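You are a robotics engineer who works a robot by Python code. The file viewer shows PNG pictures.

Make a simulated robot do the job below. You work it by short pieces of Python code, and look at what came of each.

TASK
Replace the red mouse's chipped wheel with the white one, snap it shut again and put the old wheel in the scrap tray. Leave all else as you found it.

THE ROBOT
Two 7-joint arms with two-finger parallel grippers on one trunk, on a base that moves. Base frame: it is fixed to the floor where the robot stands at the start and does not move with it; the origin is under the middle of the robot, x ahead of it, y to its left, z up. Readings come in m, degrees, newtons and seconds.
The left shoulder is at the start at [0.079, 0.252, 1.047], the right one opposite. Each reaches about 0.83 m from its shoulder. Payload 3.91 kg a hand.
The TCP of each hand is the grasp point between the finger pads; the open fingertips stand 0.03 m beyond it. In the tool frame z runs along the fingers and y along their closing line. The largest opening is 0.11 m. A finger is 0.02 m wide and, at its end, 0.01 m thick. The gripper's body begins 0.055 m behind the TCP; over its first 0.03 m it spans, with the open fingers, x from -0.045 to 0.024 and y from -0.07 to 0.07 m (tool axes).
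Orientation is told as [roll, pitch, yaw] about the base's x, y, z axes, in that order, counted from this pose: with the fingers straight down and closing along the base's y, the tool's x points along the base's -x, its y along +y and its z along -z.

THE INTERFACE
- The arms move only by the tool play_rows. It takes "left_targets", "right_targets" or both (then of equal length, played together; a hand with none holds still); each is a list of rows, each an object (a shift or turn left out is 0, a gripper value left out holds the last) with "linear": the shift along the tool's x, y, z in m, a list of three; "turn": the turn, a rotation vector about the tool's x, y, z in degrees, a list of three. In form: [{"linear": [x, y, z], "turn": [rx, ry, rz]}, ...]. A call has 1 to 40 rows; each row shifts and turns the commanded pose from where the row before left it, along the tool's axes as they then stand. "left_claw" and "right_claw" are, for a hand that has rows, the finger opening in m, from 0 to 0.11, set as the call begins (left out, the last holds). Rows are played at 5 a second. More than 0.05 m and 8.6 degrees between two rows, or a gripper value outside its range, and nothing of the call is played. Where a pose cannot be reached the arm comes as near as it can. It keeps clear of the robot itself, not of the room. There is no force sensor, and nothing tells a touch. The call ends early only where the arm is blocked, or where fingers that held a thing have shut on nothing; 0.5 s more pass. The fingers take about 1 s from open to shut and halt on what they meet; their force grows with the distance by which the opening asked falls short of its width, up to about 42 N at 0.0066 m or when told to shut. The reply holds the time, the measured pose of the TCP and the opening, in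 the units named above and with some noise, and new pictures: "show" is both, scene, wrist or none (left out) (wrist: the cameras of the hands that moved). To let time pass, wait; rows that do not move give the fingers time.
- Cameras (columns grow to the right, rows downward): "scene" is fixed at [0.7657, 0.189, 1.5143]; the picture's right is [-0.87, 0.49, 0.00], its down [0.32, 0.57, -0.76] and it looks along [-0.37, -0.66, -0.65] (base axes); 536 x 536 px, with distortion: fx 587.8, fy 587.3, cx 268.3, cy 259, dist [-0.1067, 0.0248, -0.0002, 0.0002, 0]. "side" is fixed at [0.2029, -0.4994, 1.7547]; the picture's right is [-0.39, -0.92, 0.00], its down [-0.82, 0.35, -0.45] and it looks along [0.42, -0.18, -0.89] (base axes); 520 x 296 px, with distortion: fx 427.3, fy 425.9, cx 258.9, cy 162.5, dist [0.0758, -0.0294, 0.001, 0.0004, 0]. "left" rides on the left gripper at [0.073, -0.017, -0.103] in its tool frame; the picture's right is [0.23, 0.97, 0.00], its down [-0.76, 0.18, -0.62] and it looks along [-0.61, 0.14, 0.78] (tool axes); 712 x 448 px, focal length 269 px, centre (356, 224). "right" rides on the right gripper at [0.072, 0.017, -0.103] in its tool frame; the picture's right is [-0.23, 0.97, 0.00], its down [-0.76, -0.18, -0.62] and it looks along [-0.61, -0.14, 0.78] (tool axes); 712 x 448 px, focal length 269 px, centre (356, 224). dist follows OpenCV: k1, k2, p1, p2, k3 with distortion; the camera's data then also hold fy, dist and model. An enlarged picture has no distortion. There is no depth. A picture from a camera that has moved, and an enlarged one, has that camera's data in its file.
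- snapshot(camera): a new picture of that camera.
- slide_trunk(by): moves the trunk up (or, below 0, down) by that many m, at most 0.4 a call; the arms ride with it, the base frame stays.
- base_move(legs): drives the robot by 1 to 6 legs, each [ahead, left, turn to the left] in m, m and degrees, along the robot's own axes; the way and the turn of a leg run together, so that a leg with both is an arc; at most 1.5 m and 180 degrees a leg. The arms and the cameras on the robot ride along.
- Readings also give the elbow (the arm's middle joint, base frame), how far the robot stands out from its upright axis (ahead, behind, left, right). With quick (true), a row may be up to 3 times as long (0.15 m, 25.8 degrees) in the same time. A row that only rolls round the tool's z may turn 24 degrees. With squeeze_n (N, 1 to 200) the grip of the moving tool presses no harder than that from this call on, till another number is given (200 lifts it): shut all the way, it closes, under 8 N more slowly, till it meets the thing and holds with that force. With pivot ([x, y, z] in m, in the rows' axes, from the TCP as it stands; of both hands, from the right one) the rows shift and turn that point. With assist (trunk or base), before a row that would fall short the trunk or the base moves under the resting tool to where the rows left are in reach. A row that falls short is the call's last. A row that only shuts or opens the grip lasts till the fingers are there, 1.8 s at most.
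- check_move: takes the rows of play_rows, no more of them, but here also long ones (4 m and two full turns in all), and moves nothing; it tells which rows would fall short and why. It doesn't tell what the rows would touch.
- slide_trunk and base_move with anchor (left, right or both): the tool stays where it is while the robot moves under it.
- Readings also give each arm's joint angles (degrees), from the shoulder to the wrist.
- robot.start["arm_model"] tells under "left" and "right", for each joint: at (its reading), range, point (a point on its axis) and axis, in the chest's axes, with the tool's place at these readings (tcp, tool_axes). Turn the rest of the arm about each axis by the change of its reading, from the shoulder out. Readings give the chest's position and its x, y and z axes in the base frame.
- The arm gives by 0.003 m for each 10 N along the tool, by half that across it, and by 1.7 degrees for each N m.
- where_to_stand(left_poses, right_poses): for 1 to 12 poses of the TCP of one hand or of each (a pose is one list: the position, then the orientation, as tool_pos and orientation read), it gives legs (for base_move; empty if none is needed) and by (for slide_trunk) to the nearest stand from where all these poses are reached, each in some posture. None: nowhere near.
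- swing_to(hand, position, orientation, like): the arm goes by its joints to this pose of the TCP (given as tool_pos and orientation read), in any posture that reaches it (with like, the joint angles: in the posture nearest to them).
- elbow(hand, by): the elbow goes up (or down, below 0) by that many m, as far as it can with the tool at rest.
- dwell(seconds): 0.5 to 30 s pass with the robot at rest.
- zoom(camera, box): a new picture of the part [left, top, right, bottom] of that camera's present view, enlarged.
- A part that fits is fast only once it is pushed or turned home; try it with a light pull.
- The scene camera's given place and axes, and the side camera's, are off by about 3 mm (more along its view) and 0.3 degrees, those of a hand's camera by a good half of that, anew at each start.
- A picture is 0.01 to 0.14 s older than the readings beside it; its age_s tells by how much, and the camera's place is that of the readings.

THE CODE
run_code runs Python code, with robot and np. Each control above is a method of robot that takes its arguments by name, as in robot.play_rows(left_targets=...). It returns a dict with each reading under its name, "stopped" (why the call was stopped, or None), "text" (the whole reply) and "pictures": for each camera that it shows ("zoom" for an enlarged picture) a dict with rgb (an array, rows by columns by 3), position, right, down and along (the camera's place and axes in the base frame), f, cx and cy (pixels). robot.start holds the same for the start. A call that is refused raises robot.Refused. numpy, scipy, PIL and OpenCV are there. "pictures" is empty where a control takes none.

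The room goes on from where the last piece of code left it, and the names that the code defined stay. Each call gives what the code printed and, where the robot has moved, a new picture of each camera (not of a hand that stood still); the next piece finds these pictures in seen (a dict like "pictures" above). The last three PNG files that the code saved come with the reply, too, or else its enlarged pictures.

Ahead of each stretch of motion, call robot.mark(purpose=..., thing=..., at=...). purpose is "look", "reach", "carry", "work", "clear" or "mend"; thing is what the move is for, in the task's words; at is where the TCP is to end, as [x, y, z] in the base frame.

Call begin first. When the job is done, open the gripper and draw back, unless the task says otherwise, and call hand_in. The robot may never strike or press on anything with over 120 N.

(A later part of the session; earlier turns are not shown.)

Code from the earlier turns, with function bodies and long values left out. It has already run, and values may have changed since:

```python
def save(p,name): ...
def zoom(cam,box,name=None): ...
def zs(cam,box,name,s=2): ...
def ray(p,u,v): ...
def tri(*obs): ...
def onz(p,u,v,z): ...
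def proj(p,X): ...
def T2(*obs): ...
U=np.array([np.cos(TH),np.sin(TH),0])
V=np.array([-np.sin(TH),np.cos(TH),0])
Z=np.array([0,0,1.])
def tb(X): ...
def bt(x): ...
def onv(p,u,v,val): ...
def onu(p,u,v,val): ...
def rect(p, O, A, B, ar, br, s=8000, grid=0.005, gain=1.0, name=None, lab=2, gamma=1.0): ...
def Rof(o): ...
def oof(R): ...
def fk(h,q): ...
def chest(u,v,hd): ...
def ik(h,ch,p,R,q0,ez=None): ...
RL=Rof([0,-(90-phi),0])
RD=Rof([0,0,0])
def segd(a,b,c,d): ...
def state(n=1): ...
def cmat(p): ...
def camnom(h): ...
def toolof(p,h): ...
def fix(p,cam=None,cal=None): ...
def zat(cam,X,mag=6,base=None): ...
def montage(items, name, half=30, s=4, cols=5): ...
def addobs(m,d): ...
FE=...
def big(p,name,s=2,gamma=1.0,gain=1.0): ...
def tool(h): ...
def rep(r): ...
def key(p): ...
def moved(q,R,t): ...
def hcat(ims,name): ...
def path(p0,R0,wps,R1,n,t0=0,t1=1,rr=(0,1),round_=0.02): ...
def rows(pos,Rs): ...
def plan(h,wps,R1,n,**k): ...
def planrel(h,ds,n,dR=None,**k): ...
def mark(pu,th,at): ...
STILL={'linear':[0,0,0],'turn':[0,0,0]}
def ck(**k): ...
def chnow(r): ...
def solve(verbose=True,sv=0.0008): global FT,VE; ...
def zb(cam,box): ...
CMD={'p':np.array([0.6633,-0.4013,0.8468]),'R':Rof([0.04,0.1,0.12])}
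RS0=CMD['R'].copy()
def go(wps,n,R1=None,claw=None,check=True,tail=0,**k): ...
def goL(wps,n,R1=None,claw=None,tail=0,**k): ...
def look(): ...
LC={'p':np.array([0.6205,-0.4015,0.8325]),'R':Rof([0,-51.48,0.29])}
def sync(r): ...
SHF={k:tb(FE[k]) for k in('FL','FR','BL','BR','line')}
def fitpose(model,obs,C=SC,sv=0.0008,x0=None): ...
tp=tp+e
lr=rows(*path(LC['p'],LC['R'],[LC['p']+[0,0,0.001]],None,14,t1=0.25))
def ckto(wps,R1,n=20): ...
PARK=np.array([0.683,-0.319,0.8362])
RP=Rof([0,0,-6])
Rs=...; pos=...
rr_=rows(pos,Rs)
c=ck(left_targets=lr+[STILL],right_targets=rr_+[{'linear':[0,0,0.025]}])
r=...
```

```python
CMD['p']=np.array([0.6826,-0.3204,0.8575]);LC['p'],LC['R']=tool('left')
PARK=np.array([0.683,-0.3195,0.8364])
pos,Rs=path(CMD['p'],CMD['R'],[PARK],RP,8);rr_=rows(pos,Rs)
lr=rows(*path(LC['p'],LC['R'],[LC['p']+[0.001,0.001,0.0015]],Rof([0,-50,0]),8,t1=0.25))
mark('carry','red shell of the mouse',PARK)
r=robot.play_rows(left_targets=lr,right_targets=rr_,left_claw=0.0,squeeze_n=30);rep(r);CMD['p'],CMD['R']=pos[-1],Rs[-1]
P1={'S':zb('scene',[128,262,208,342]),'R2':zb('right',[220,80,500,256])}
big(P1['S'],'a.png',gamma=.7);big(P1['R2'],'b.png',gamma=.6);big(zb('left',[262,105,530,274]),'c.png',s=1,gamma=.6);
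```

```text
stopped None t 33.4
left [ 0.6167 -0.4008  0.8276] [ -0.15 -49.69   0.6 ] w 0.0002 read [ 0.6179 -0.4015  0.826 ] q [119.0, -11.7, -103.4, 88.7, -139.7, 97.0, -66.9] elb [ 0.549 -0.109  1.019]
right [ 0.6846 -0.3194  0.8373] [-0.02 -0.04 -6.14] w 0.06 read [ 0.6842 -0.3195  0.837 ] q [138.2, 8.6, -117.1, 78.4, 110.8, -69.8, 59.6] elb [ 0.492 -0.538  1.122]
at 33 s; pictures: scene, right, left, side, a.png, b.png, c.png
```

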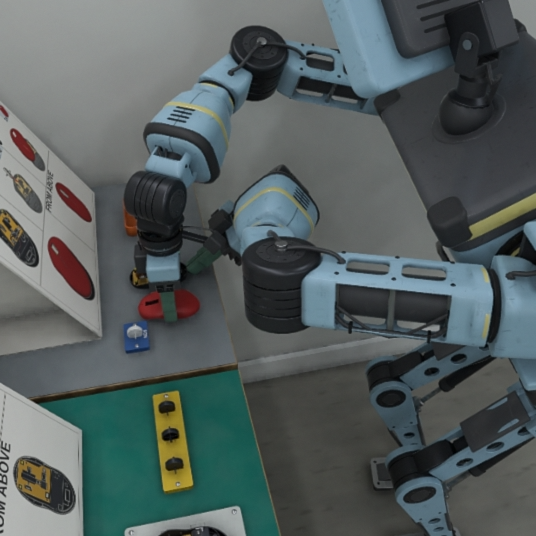

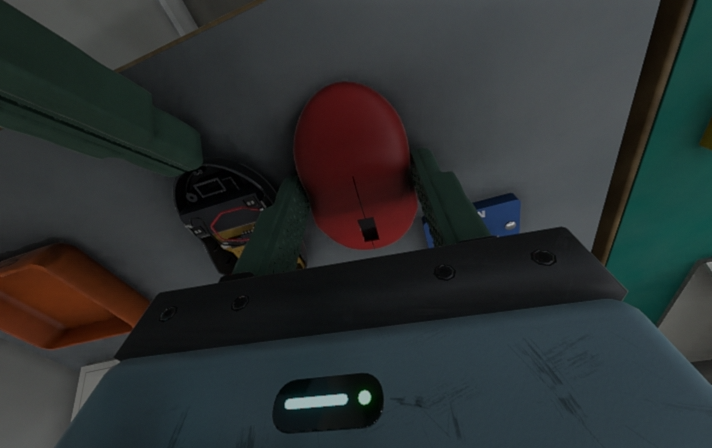

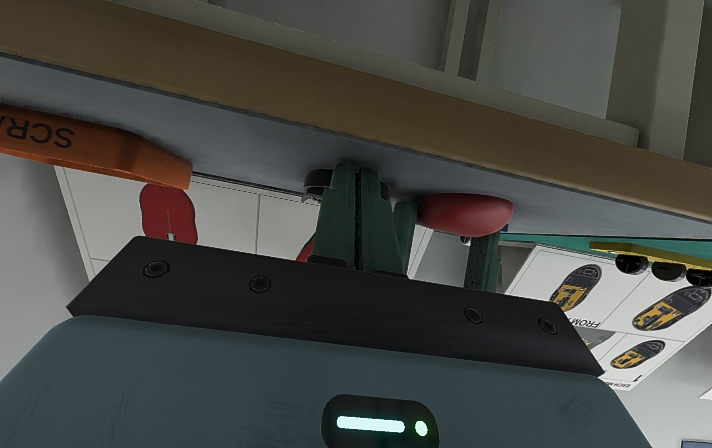

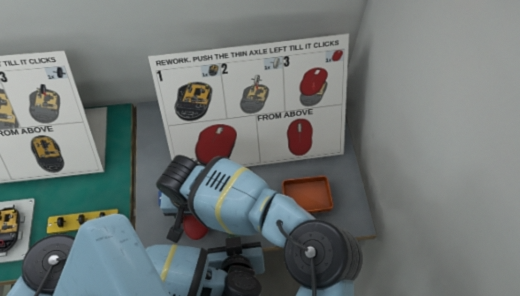

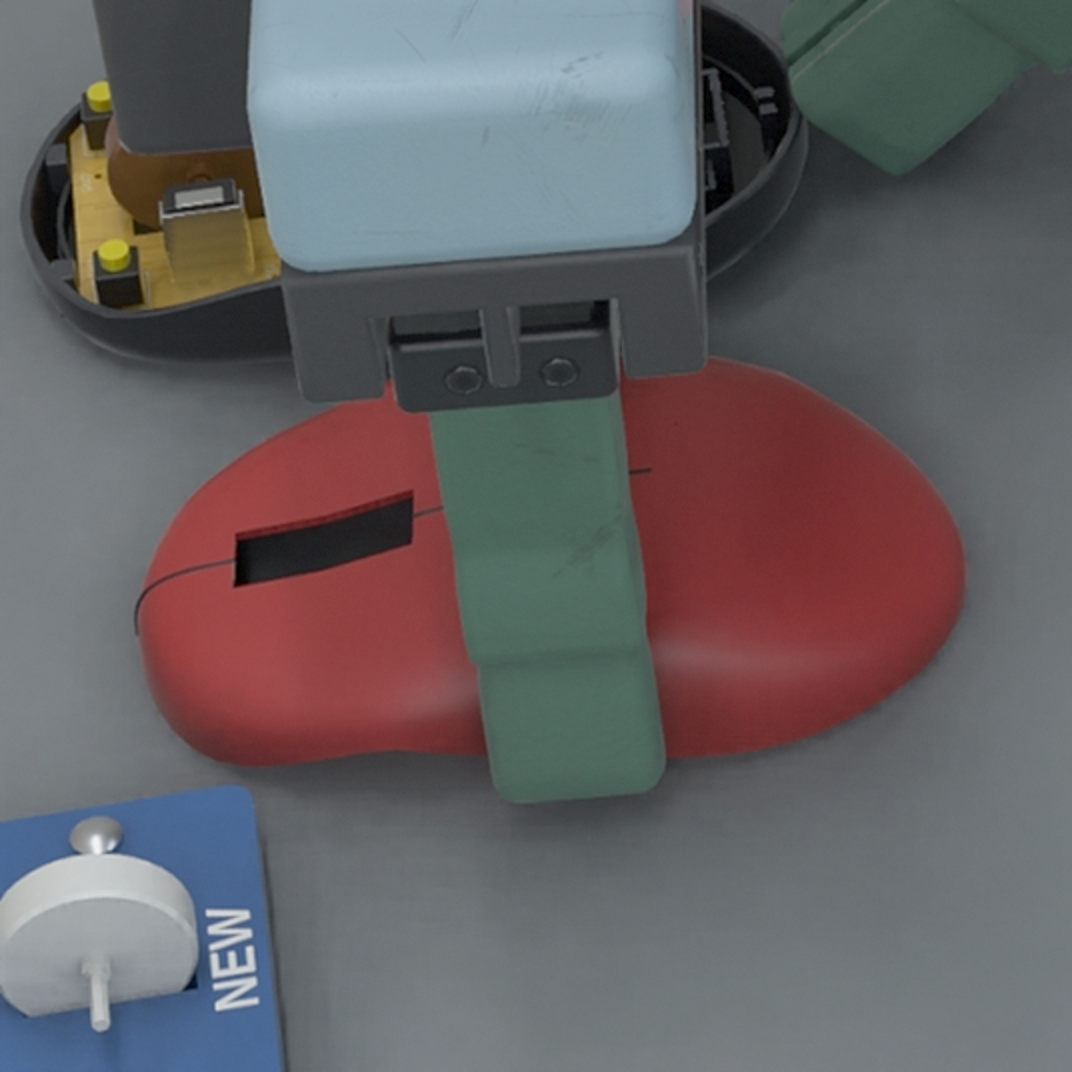

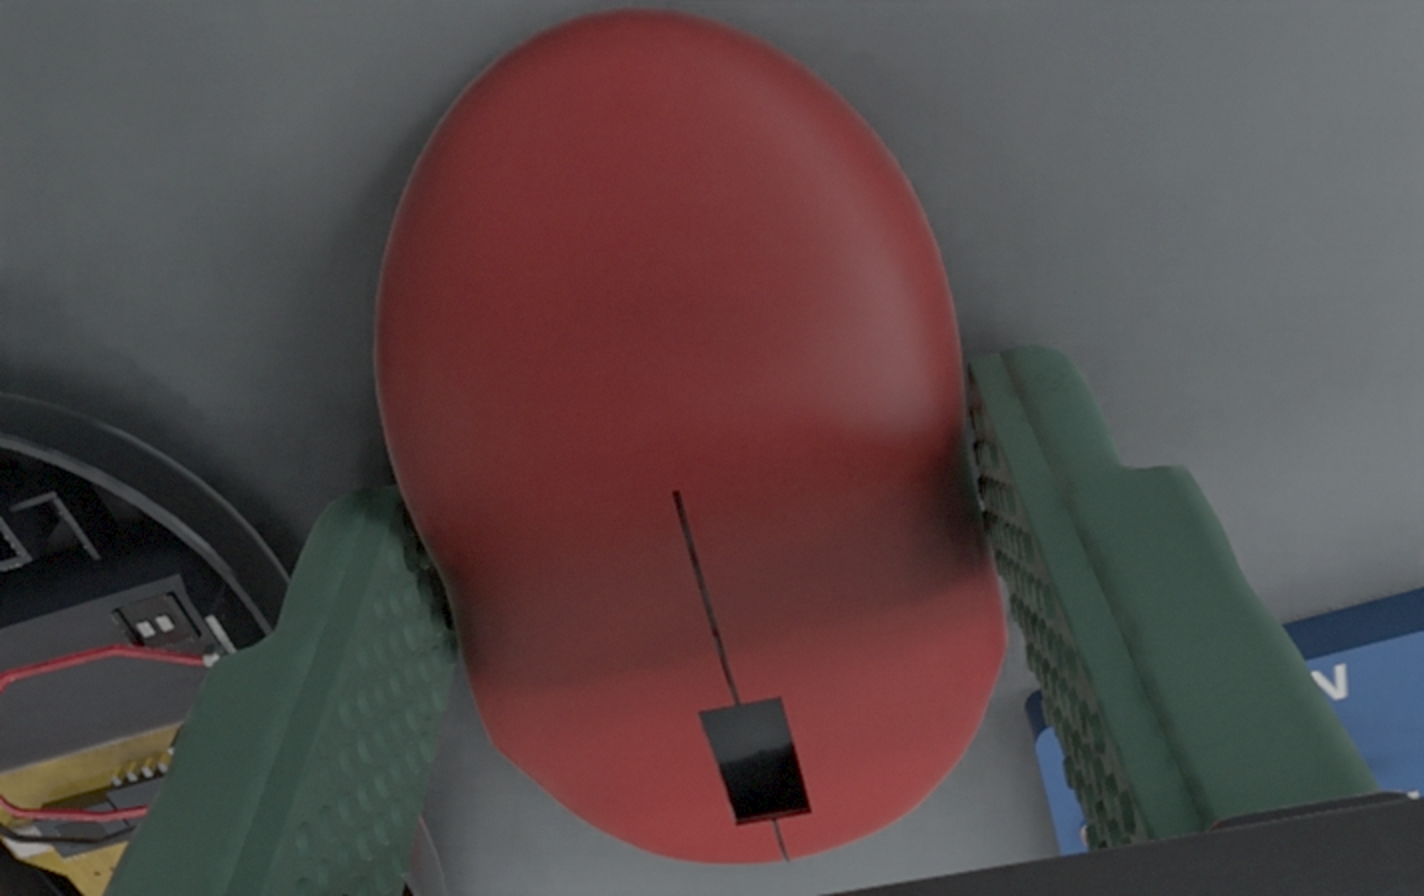

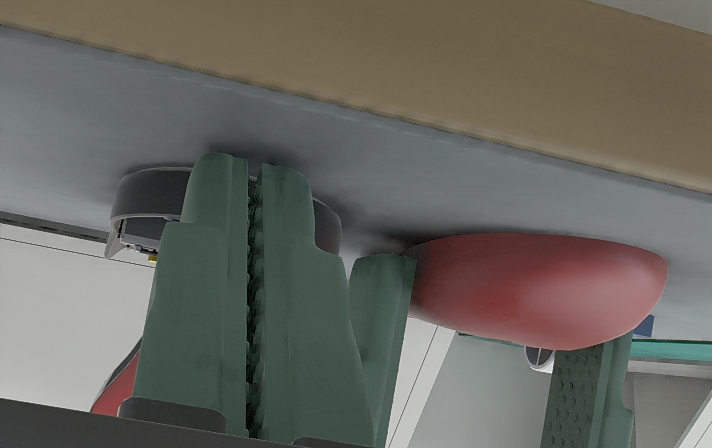

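```python
CMD['p']=np.array([0.684,-0.3195,0.837])
mark('clear','red shell of the mouse',[0.694,-0.402,0.895])
pos,Rs=path(CMD['p'],CMD['R'],[[0.684,-0.3195,0.89],[0.694,-0.402,0.895]],RD,11,round_=0.022,rr=(0.3,1))
rr_=[STILL]*3+rows(pos,Rs);c=ck(right_targets=rr_);print(c)
if c.startswith('every'):
    r=robot.play_rows(right_targets=rr_,right_claw=0.069);rep(r);CMD['p'],CMD['R']=pos[-1],Rs[-1]
    B1={'S':zat('scene',bt([0.70,-0.402,0.81]),7),'R':zat('right',bt([0.70,-0.402,0.81]),2.7),'R6':zat('right',bt([0.728,-0.402,0.812]),6)}
    big(B1['S'],'a.png',gamma=.6);big(B1['R'],'b.png',gamma=.5);big(B1['R6'],'c.png',gamma=.5)
```

```text
every row is in reach
stopped None t 36.7
left [ 0.6171 -0.4004  0.8283] [ -0.54 -49.54   0.73] w 0.0001 read [ 0.618  -0.4013  0.8261] q [118.9, -11.6, -103.3, 88.8, -139.8, 96.8, -66.8] elb [ 0.55  -0.111  1.019]
right [ 0.6934 -0.4037  0.8947] [ 0.05 -0.13 -0.43] w 0.0689 read [ 0.694  -0.4022  0.8941] q [142.5, 19.6, -114.6, 80.2, 111.6, -76.3, 45.5] elb [ 0.461 -0.6    1.144]
at 37 s; pictures: scene, right, side, a.png, b.png, c.png
```

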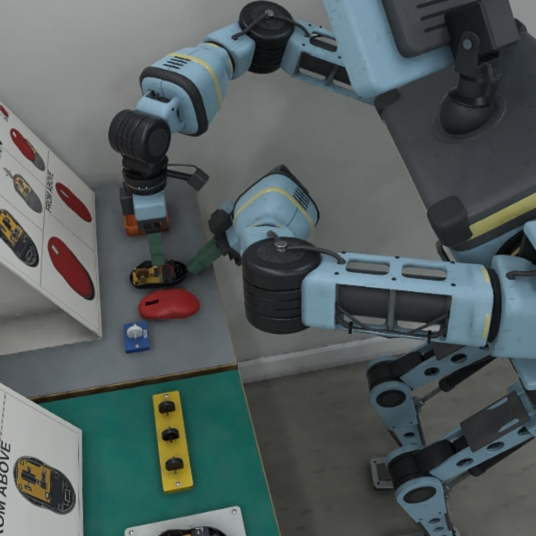

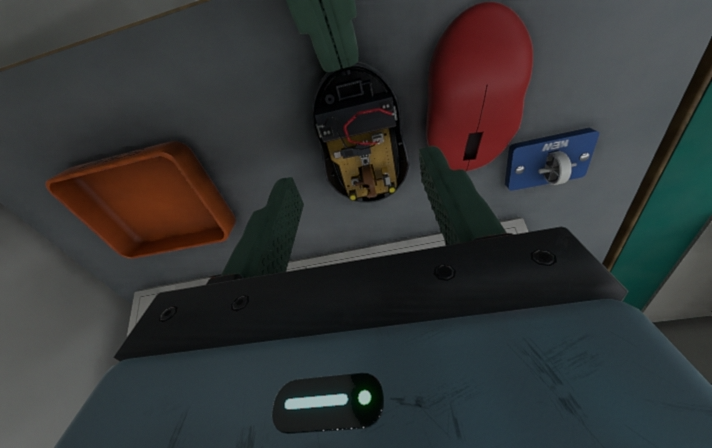

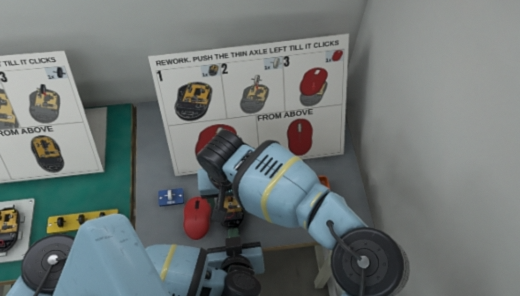

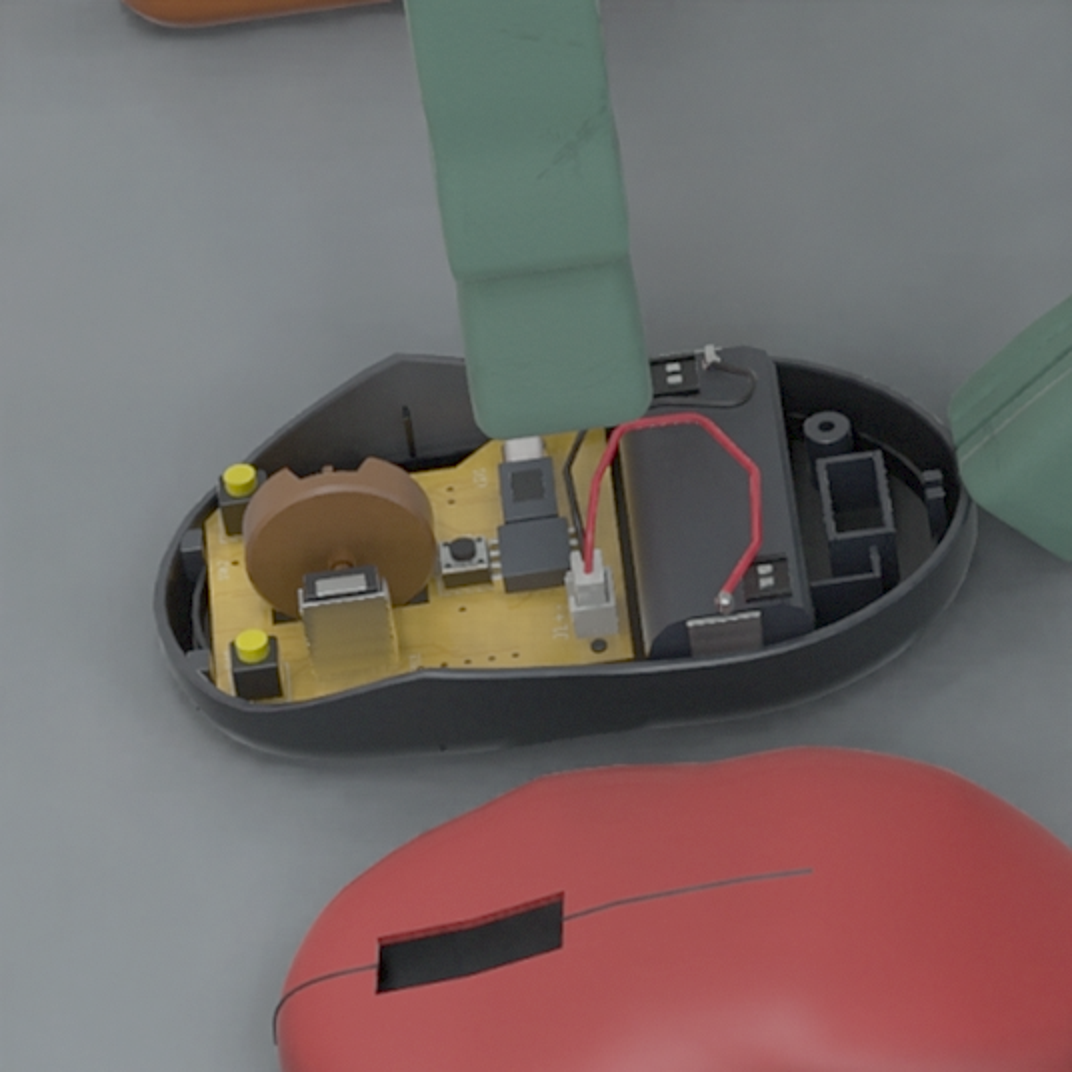

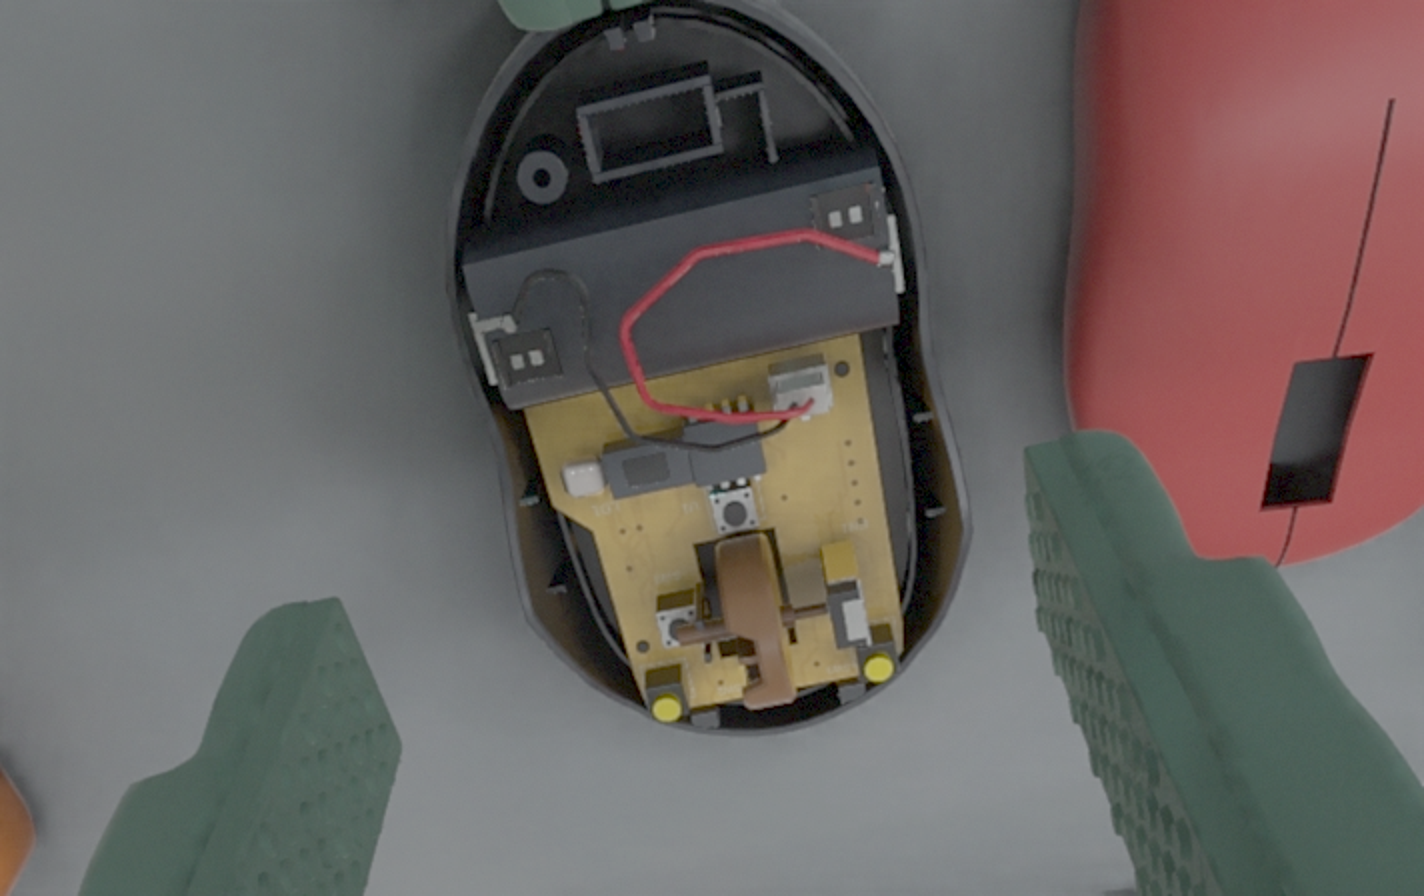

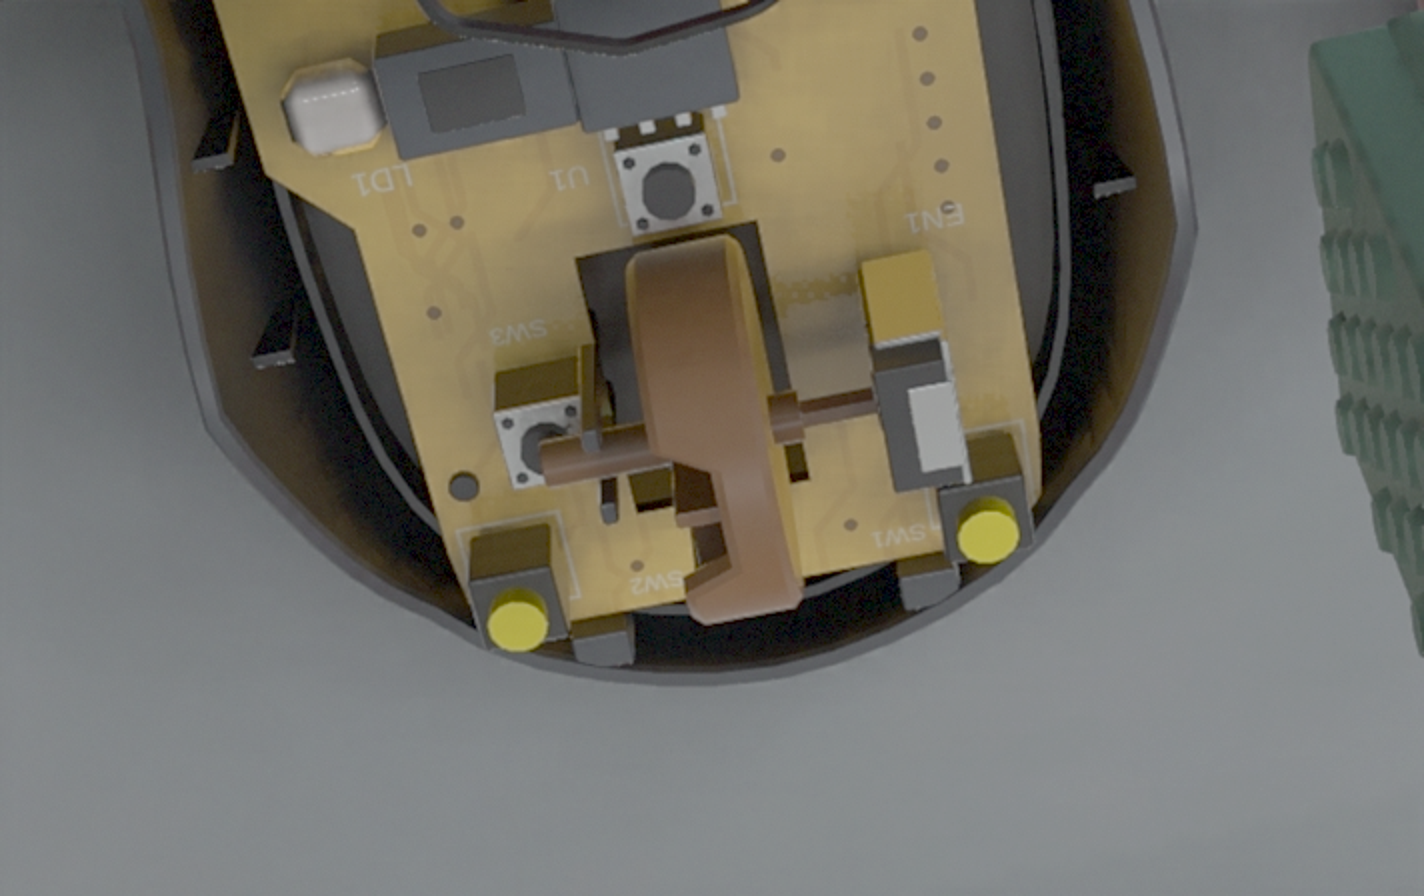

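```python
items=[(f,zat('right',FE[f]),FE[f]) for f in ['screwL','screwR']]
m1=montage(items,'a.png',half=60,s=2,cols=2)
B1['D']=zat('side',bt([0.71,-0.402,0.81]),8);big(B1['D'],'b.png',gamma=.6)
B1['S2']=zat('scene',bt([0.728,-0.402,0.812]),16);big(B1['S2'],'c.png',gamma=.6);
```

```text
at 37 s; pictures: a.png, b.png, c.png
```

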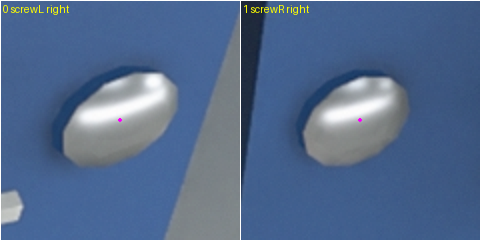

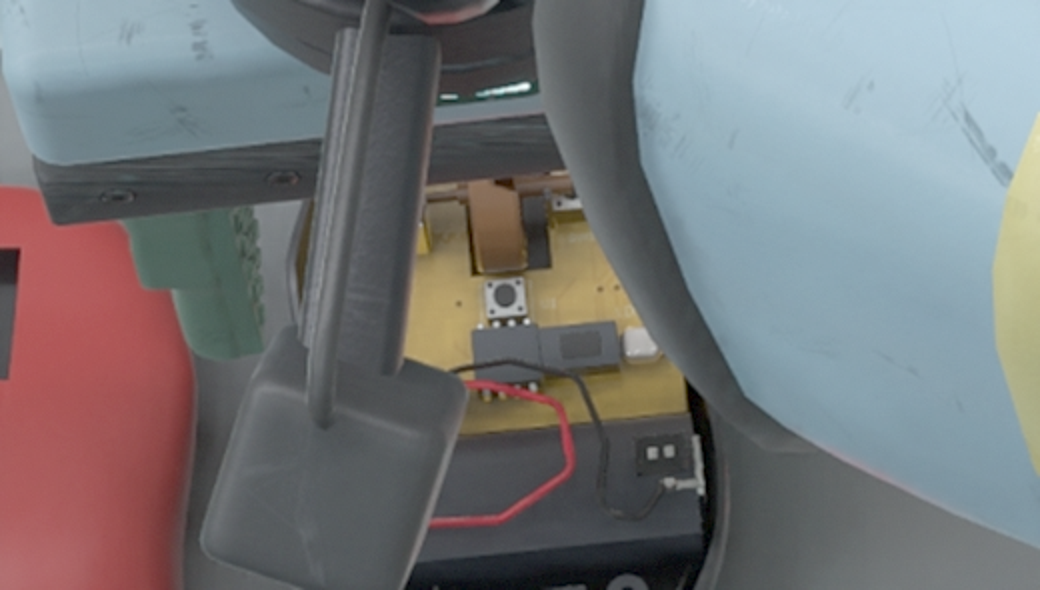

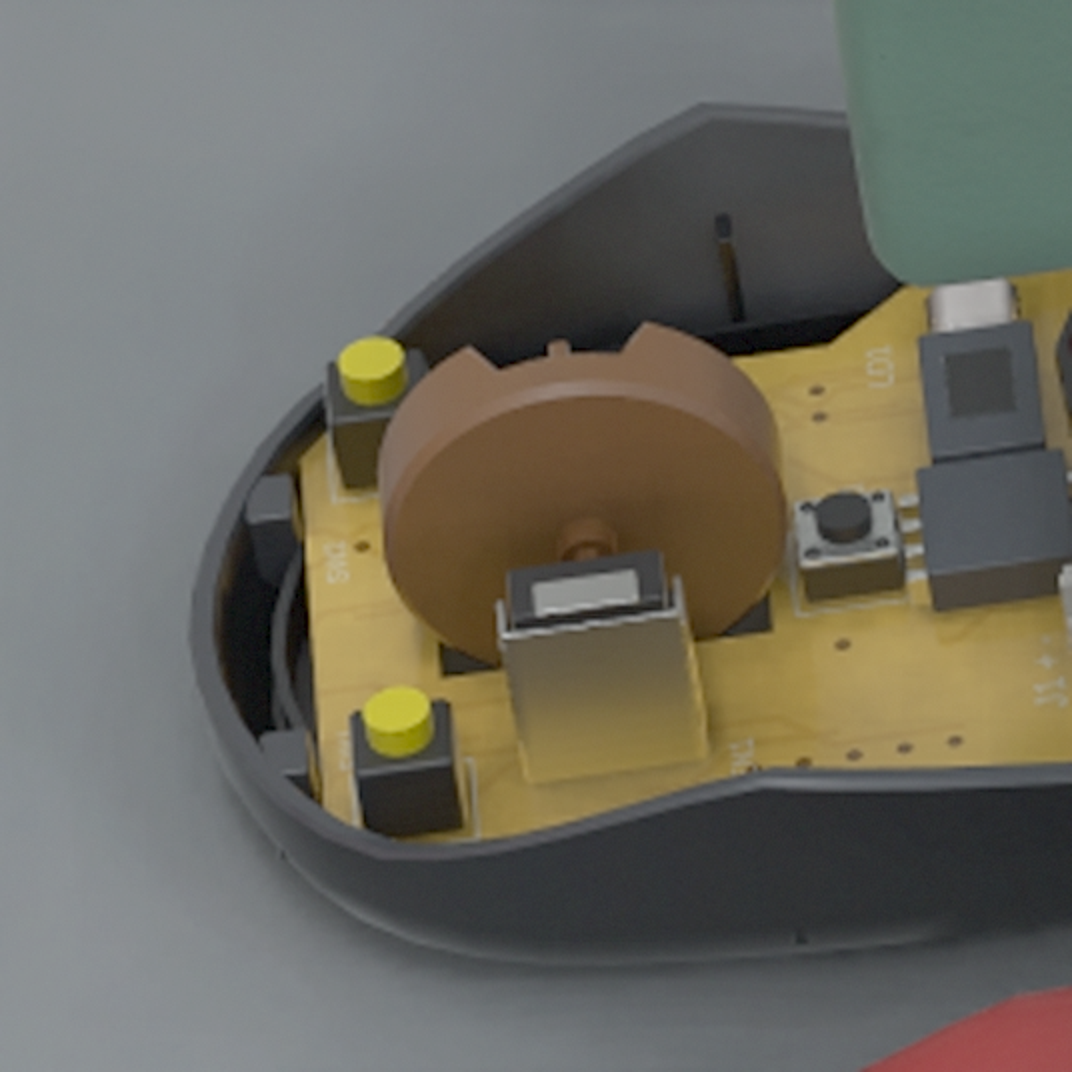

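```python
addobs(m1,{0:(120,119),1:(356,121)})
S_,S2,R_,R6,D_=[B1[k] for k in('S','S2','R','R6','D')]
raw={'YL':[(S2,397,709),(R6,988,533)],'YR':[(S2,371,358),(R6,518,623)],'boss':[(S_,826,427),(R_,542,178)],
'cL1':[(S_,765,569),(R_,835,218)],'cL2':[(S_,767,581),(R_,855,214)],'cR1':[(S_,673,367),(R_,517,362),(D_,669,451)],'cR2':[(S_,674,379),(R_,536,357),(D_,652,453)],
'btn':[(S2,843,510),(R6,668,192),(D_,505,295)],'eFI':[(S2,507,570),(R6,894,491)],'eRI':[(S2,661,550),(R6,875,372)],
'lFO':[(S2,536,616),(R6,966,467)],'lRO':[(S2,638,601),(R6,949,383)],'via1':[(S2,955,741),(R6,920,33)],'via4':[(S2,803,763),(R6,941,165)],
'viaM':[(S2,843,644),(R6,778,155),(D_,459,303)],'viaR':[(S2,817,390),(R6,419,230)],'viaF':[(S2,362,546),(R6,637,566)],
'pkL':[(S2,752,779),(R6,1186,231)],'pkR':[(S2,704,111),(R6,214,421)],'cutRL':[(S2,773,631),(R6,756,222),(D_,471,275)]}
BF={}
for k,o in raw.items():
    X,e=tri(*[(fix(p),u/2,v/2) for p,u,v in o]);BF[k]=tb(X);print(k,BF[k],e)
def ang(a,b): d=BF[a]-BF[b];return np.degrees(np.arctan2(d[1],d[0]))
print('yaw',ang('pkL','pkR')-90,ang('YL','YR')-90,ang('via4','via1'))
rect(fix(R_),0.8125*Z,V,U,(-0.33,-0.445),(0.635,0.765),gamma=0.5,name='a.png');
o=[(n,S_,u/2,v/2) for n,(u,v) in dict(FL=(377,993),FR=(378,938),BL=(562,947),BR=(564,892),line=(811,871)).items()]+[(n,R_,u/2,v/2) for n,(u,v) in dict(FL=(1333,504),FR=(1261,510),BL=(1373,353),BR=(1295,361),line=(1392,100)).items()]
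tS,RS,e=fitpose(SHF,o,sv=0.0002)
```

```text
YL [ 0.7371 -0.3852  0.8147] [0.03, 0.03]
YR [ 0.7366 -0.4174  0.8147] [0.04, 0.04]
boss [ 0.6615 -0.4144  0.8101] [0.02, 0.02]
cL1 [ 0.6724 -0.3808  0.8172] [0.04, 0.04]
cL2 [ 0.6725 -0.3784  0.8173] [0.0, 0.0]
cR1 [ 0.6799 -0.422   0.818 ] [0.2, 0.72, 0.6]
cR2 [ 0.6799 -0.4195  0.818 ] [0.16, 0.71, 0.6]
btn [ 0.7097 -0.4004  0.8116] [0.1, 0.56, 0.54]
eFI [ 0.7295 -0.3907  0.8195] [0.0, 0.0]
eRI [ 0.7205 -0.3903  0.8197] [0.13, 0.13]
lFO [ 0.7283 -0.3858  0.82  ] [0.24, 0.24]
lRO [ 0.7222 -0.3859  0.8198] [0.18, 0.18]
via1 [ 0.7051 -0.3837  0.8066] [0.01, 0.01]
via4 [ 0.7142 -0.3839  0.8066] [0.02, 0.02]
viaM [ 0.711  -0.3934  0.8072] [0.04, 0.55, 0.52]
viaR [ 0.7107 -0.4176  0.8065] [0.08, 0.08]
viaF [ 0.7389 -0.4094  0.8068] [0.13, 0.13]
pkL [ 0.7166 -0.3702  0.8182] [0.19, 0.19]
pkR [ 0.715  -0.4319  0.8181] [0.1, 0.1]
cutRL [ 0.7151 -0.3956  0.8072] [0.16, 0.61, 0.57]
yaw -1.4902556123301594 -0.7854865944948273 -0.9805022753781641
t mm [ 21.09  81.18 -11.46] rot [ 1.15 -1.99 -6.42] sd [0.08 0.27 0.2 ] [1.01 0.24 0.25] view err [-0.05  0.   -0.02] rms 0.51
at 37 s; pictures: a.png
```

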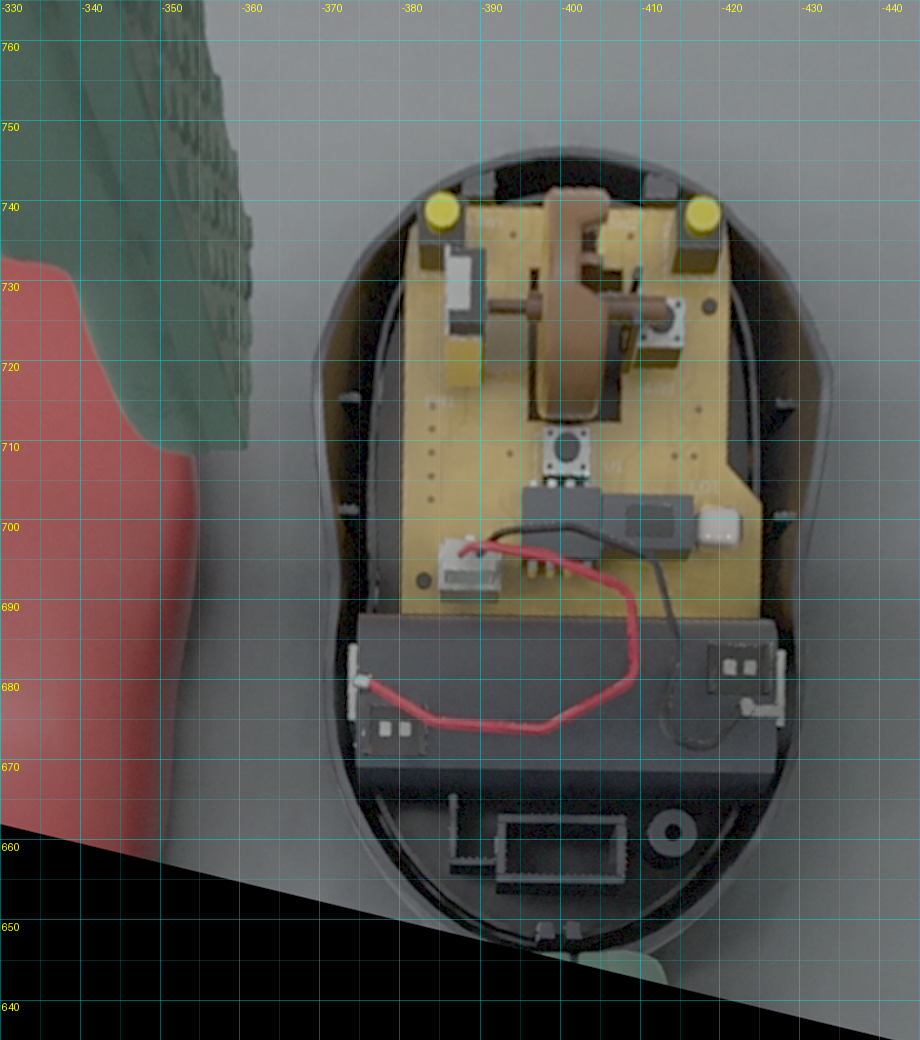

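```python
LC['p'],LC['R']=np.array([0.6167,-0.4013,0.827]),tool('left')[1]
tgt=np.array([0.658,-0.4005,0.8288])
pos,Rs=path(LC['p'],LC['R'],[LC['p']+[0,0,0.0025],tgt],RL,12,round_=0.002,rr=(0,0.4))
lr=[STILL]*2+rows(pos,Rs);c=ck(left_targets=lr);print(c)
if c.startswith('every'):
    mark('mend','base of the red mouse',tgt)
    r=robot.play_rows(left_targets=lr,left_claw=0.067);rep(r);LC['p'],LC['R']=pos[-1],Rs[-1]
    Rx=zat('right',bt([0.685,-0.402,0.81]),2.5);rect(fix(Rx),0.8125*Z,V,U,(-0.33,-0.455),(0.625,0.755),gamma=0.5,name='a.png')
    big(zb('left',[262,125,441,238]),'b.png',gamma=.6)
```

```text
every row is in reach
stopped stopped in row 9 (left hand): the arm was blocked; the commanded pose is now the measured one t 39.5
left [ 0.6201 -0.4069  0.8266] [ -0.06 -48.04  -0.76] w 0.0672 read [ 0.6198 -0.4069  0.8278] q [119.4, -11.8, -102.8, 87.8, -138.3, 95.1, -68.6] elb [ 0.55  -0.113  1.02 ]
right [ 0.6955 -0.4029  0.8944] [0.17 0.22 0.16] w 0.0689 read [ 0.6974 -0.4022  0.8928] q [142.4, 19.5, -114.5, 79.9, 111.8, -76.7, 44.8] elb [ 0.463 -0.596  1.14 ]
at 40 s; pictures: scene, left, side, a.png, b.png
```

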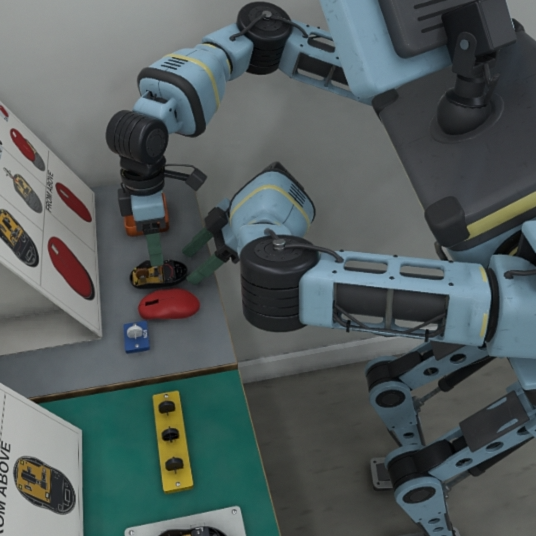

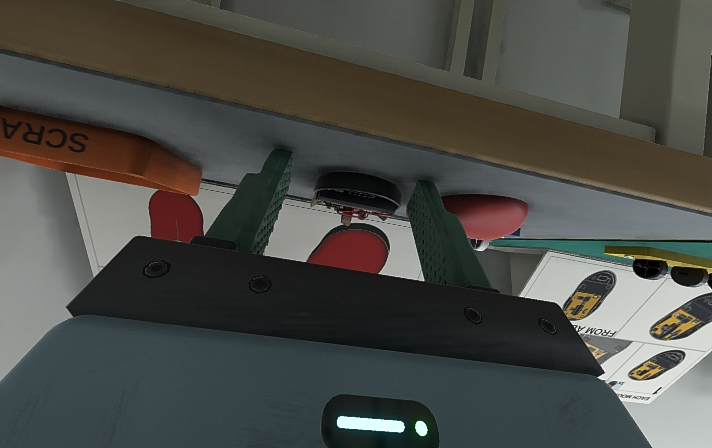

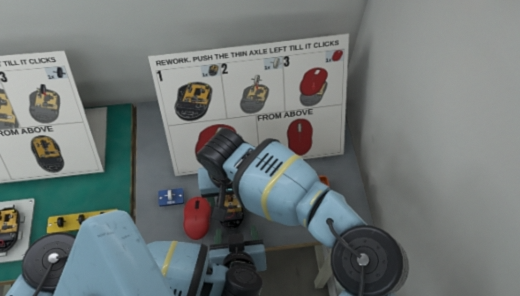

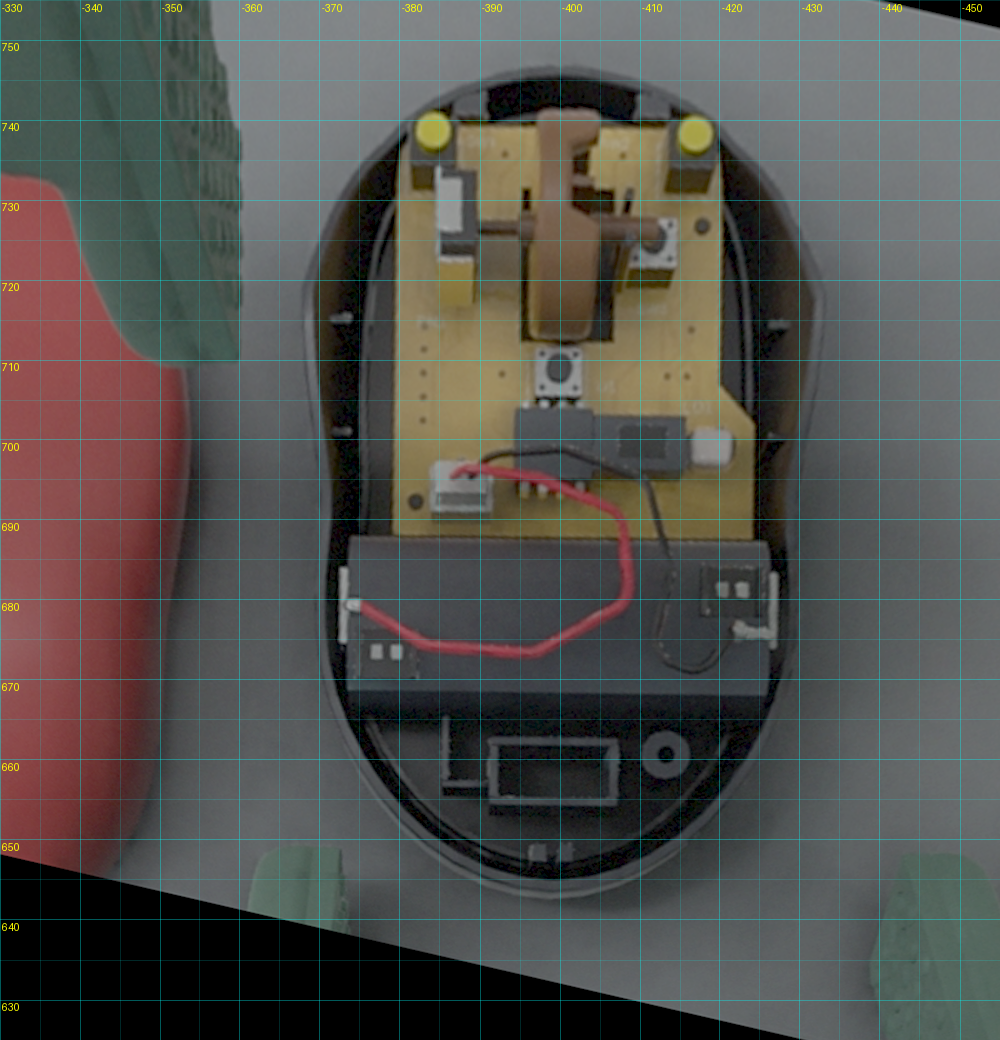

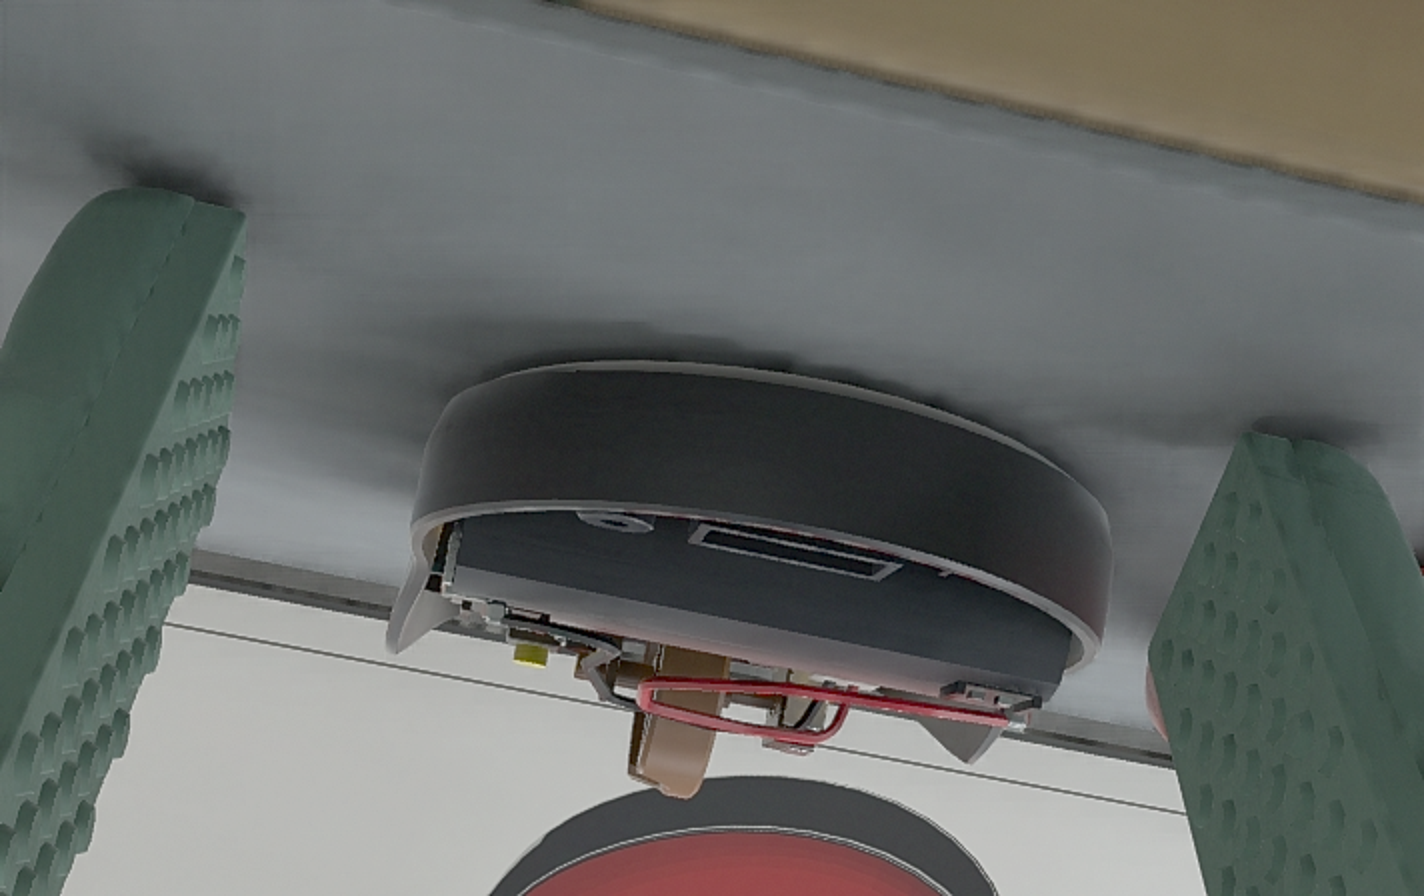

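```python
print(r['text'])
LC['p'],LC['R']=np.array([0.620,-0.407,0.8272]),tool('left')[1]
tgt=np.array([0.658,-0.4005,0.8292])
pos,Rs=path(LC['p'],LC['R'],[[0.619,-0.406,0.834],[0.628,-0.4005,0.835],[0.652,-0.4005,0.834],tgt],RL,12,round_=0.004,rr=(0,0.4))
lr=rows(pos,Rs);c=ck(left_targets=lr);print(c)
if c.startswith('every'):
    mark('mend','base of the red mouse',tgt)
    r=robot.play_rows(left_targets=lr);rep(r);LC['p'],LC['R']=pos[-1],Rs[-1]
    Rx=zat('right',bt([0.685,-0.402,0.81]),2.5);rect(fix(Rx),0.8125*Z,V,U,(-0.33,-0.455),(0.625,0.755),gamma=0.5,name='a.png')
    big(zb('left',[262,125,441,238]),'b.png',s=1,gamma=.6)
```

```text
t: 39.5
left_tool_pos: [0.4836, -0.562, 0.8278]
left_orientation: [0.0, -48.0, -16.8]
left_gripper_width: 0.0672
left_joint angles: [119.4, -11.8, -102.8, 87.8, -138.3, 95.1, -68.6]
left_elbow: [0.4978, -0.2605, 1.0205]
right_tool_pos: [0.5595, -0.5788, 0.8928]
right_orientation: [0.2, 0.2, -15.9]
right_gripper_width: 0.0689
right_joint angles: [142.4, 19.5, -114.5, 79.9, 111.8, -76.7, 44.8]
right_elbow: [0.2812, -0.7005, 1.1403]
left joints allow a turn about the tool's z of: [40.0, -260.0]
trunk travel left (down, up): [-0.31, 0.204]
robot x, y, heading: [0.0722, -0.2309, -24.7]
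stands out: [0.639, 0.314, 0.317, 0.416]
chest position: [0.1282, -0.2584, 1.0585]
chest axes: [[0.7602, -0.3529, -0.5455], [0.4211, 0.907, 0.0001], [0.4948, -0.2298, 0.8381]]
stopped in row 9 (left hand): the arm was blocked; the commanded pose is now the measured one
every row is in reach
stopped None t 42.2
left [ 0.6609 -0.4005  0.8285] [  0.18 -49.96  -0.47] w 0.0673 read [ 0.6586 -0.4002  0.8282] q [120.1, -10.0, -104.1, 84.1, -139.7, 90.9, -71.0] elb [ 0.554 -0.103  1.023]
right [ 0.6965 -0.404   0.8931] [0.16 0.17 0.09] w 0.0689 read [ 0.6972 -0.4025  0.8923] q [142.3, 19.5, -114.5, 79.9, 111.8, -76.6, 44.8] elb [ 0.463 -0.599  1.144]
at 42 s; pictures: scene, left, side, a.png, b.png
```

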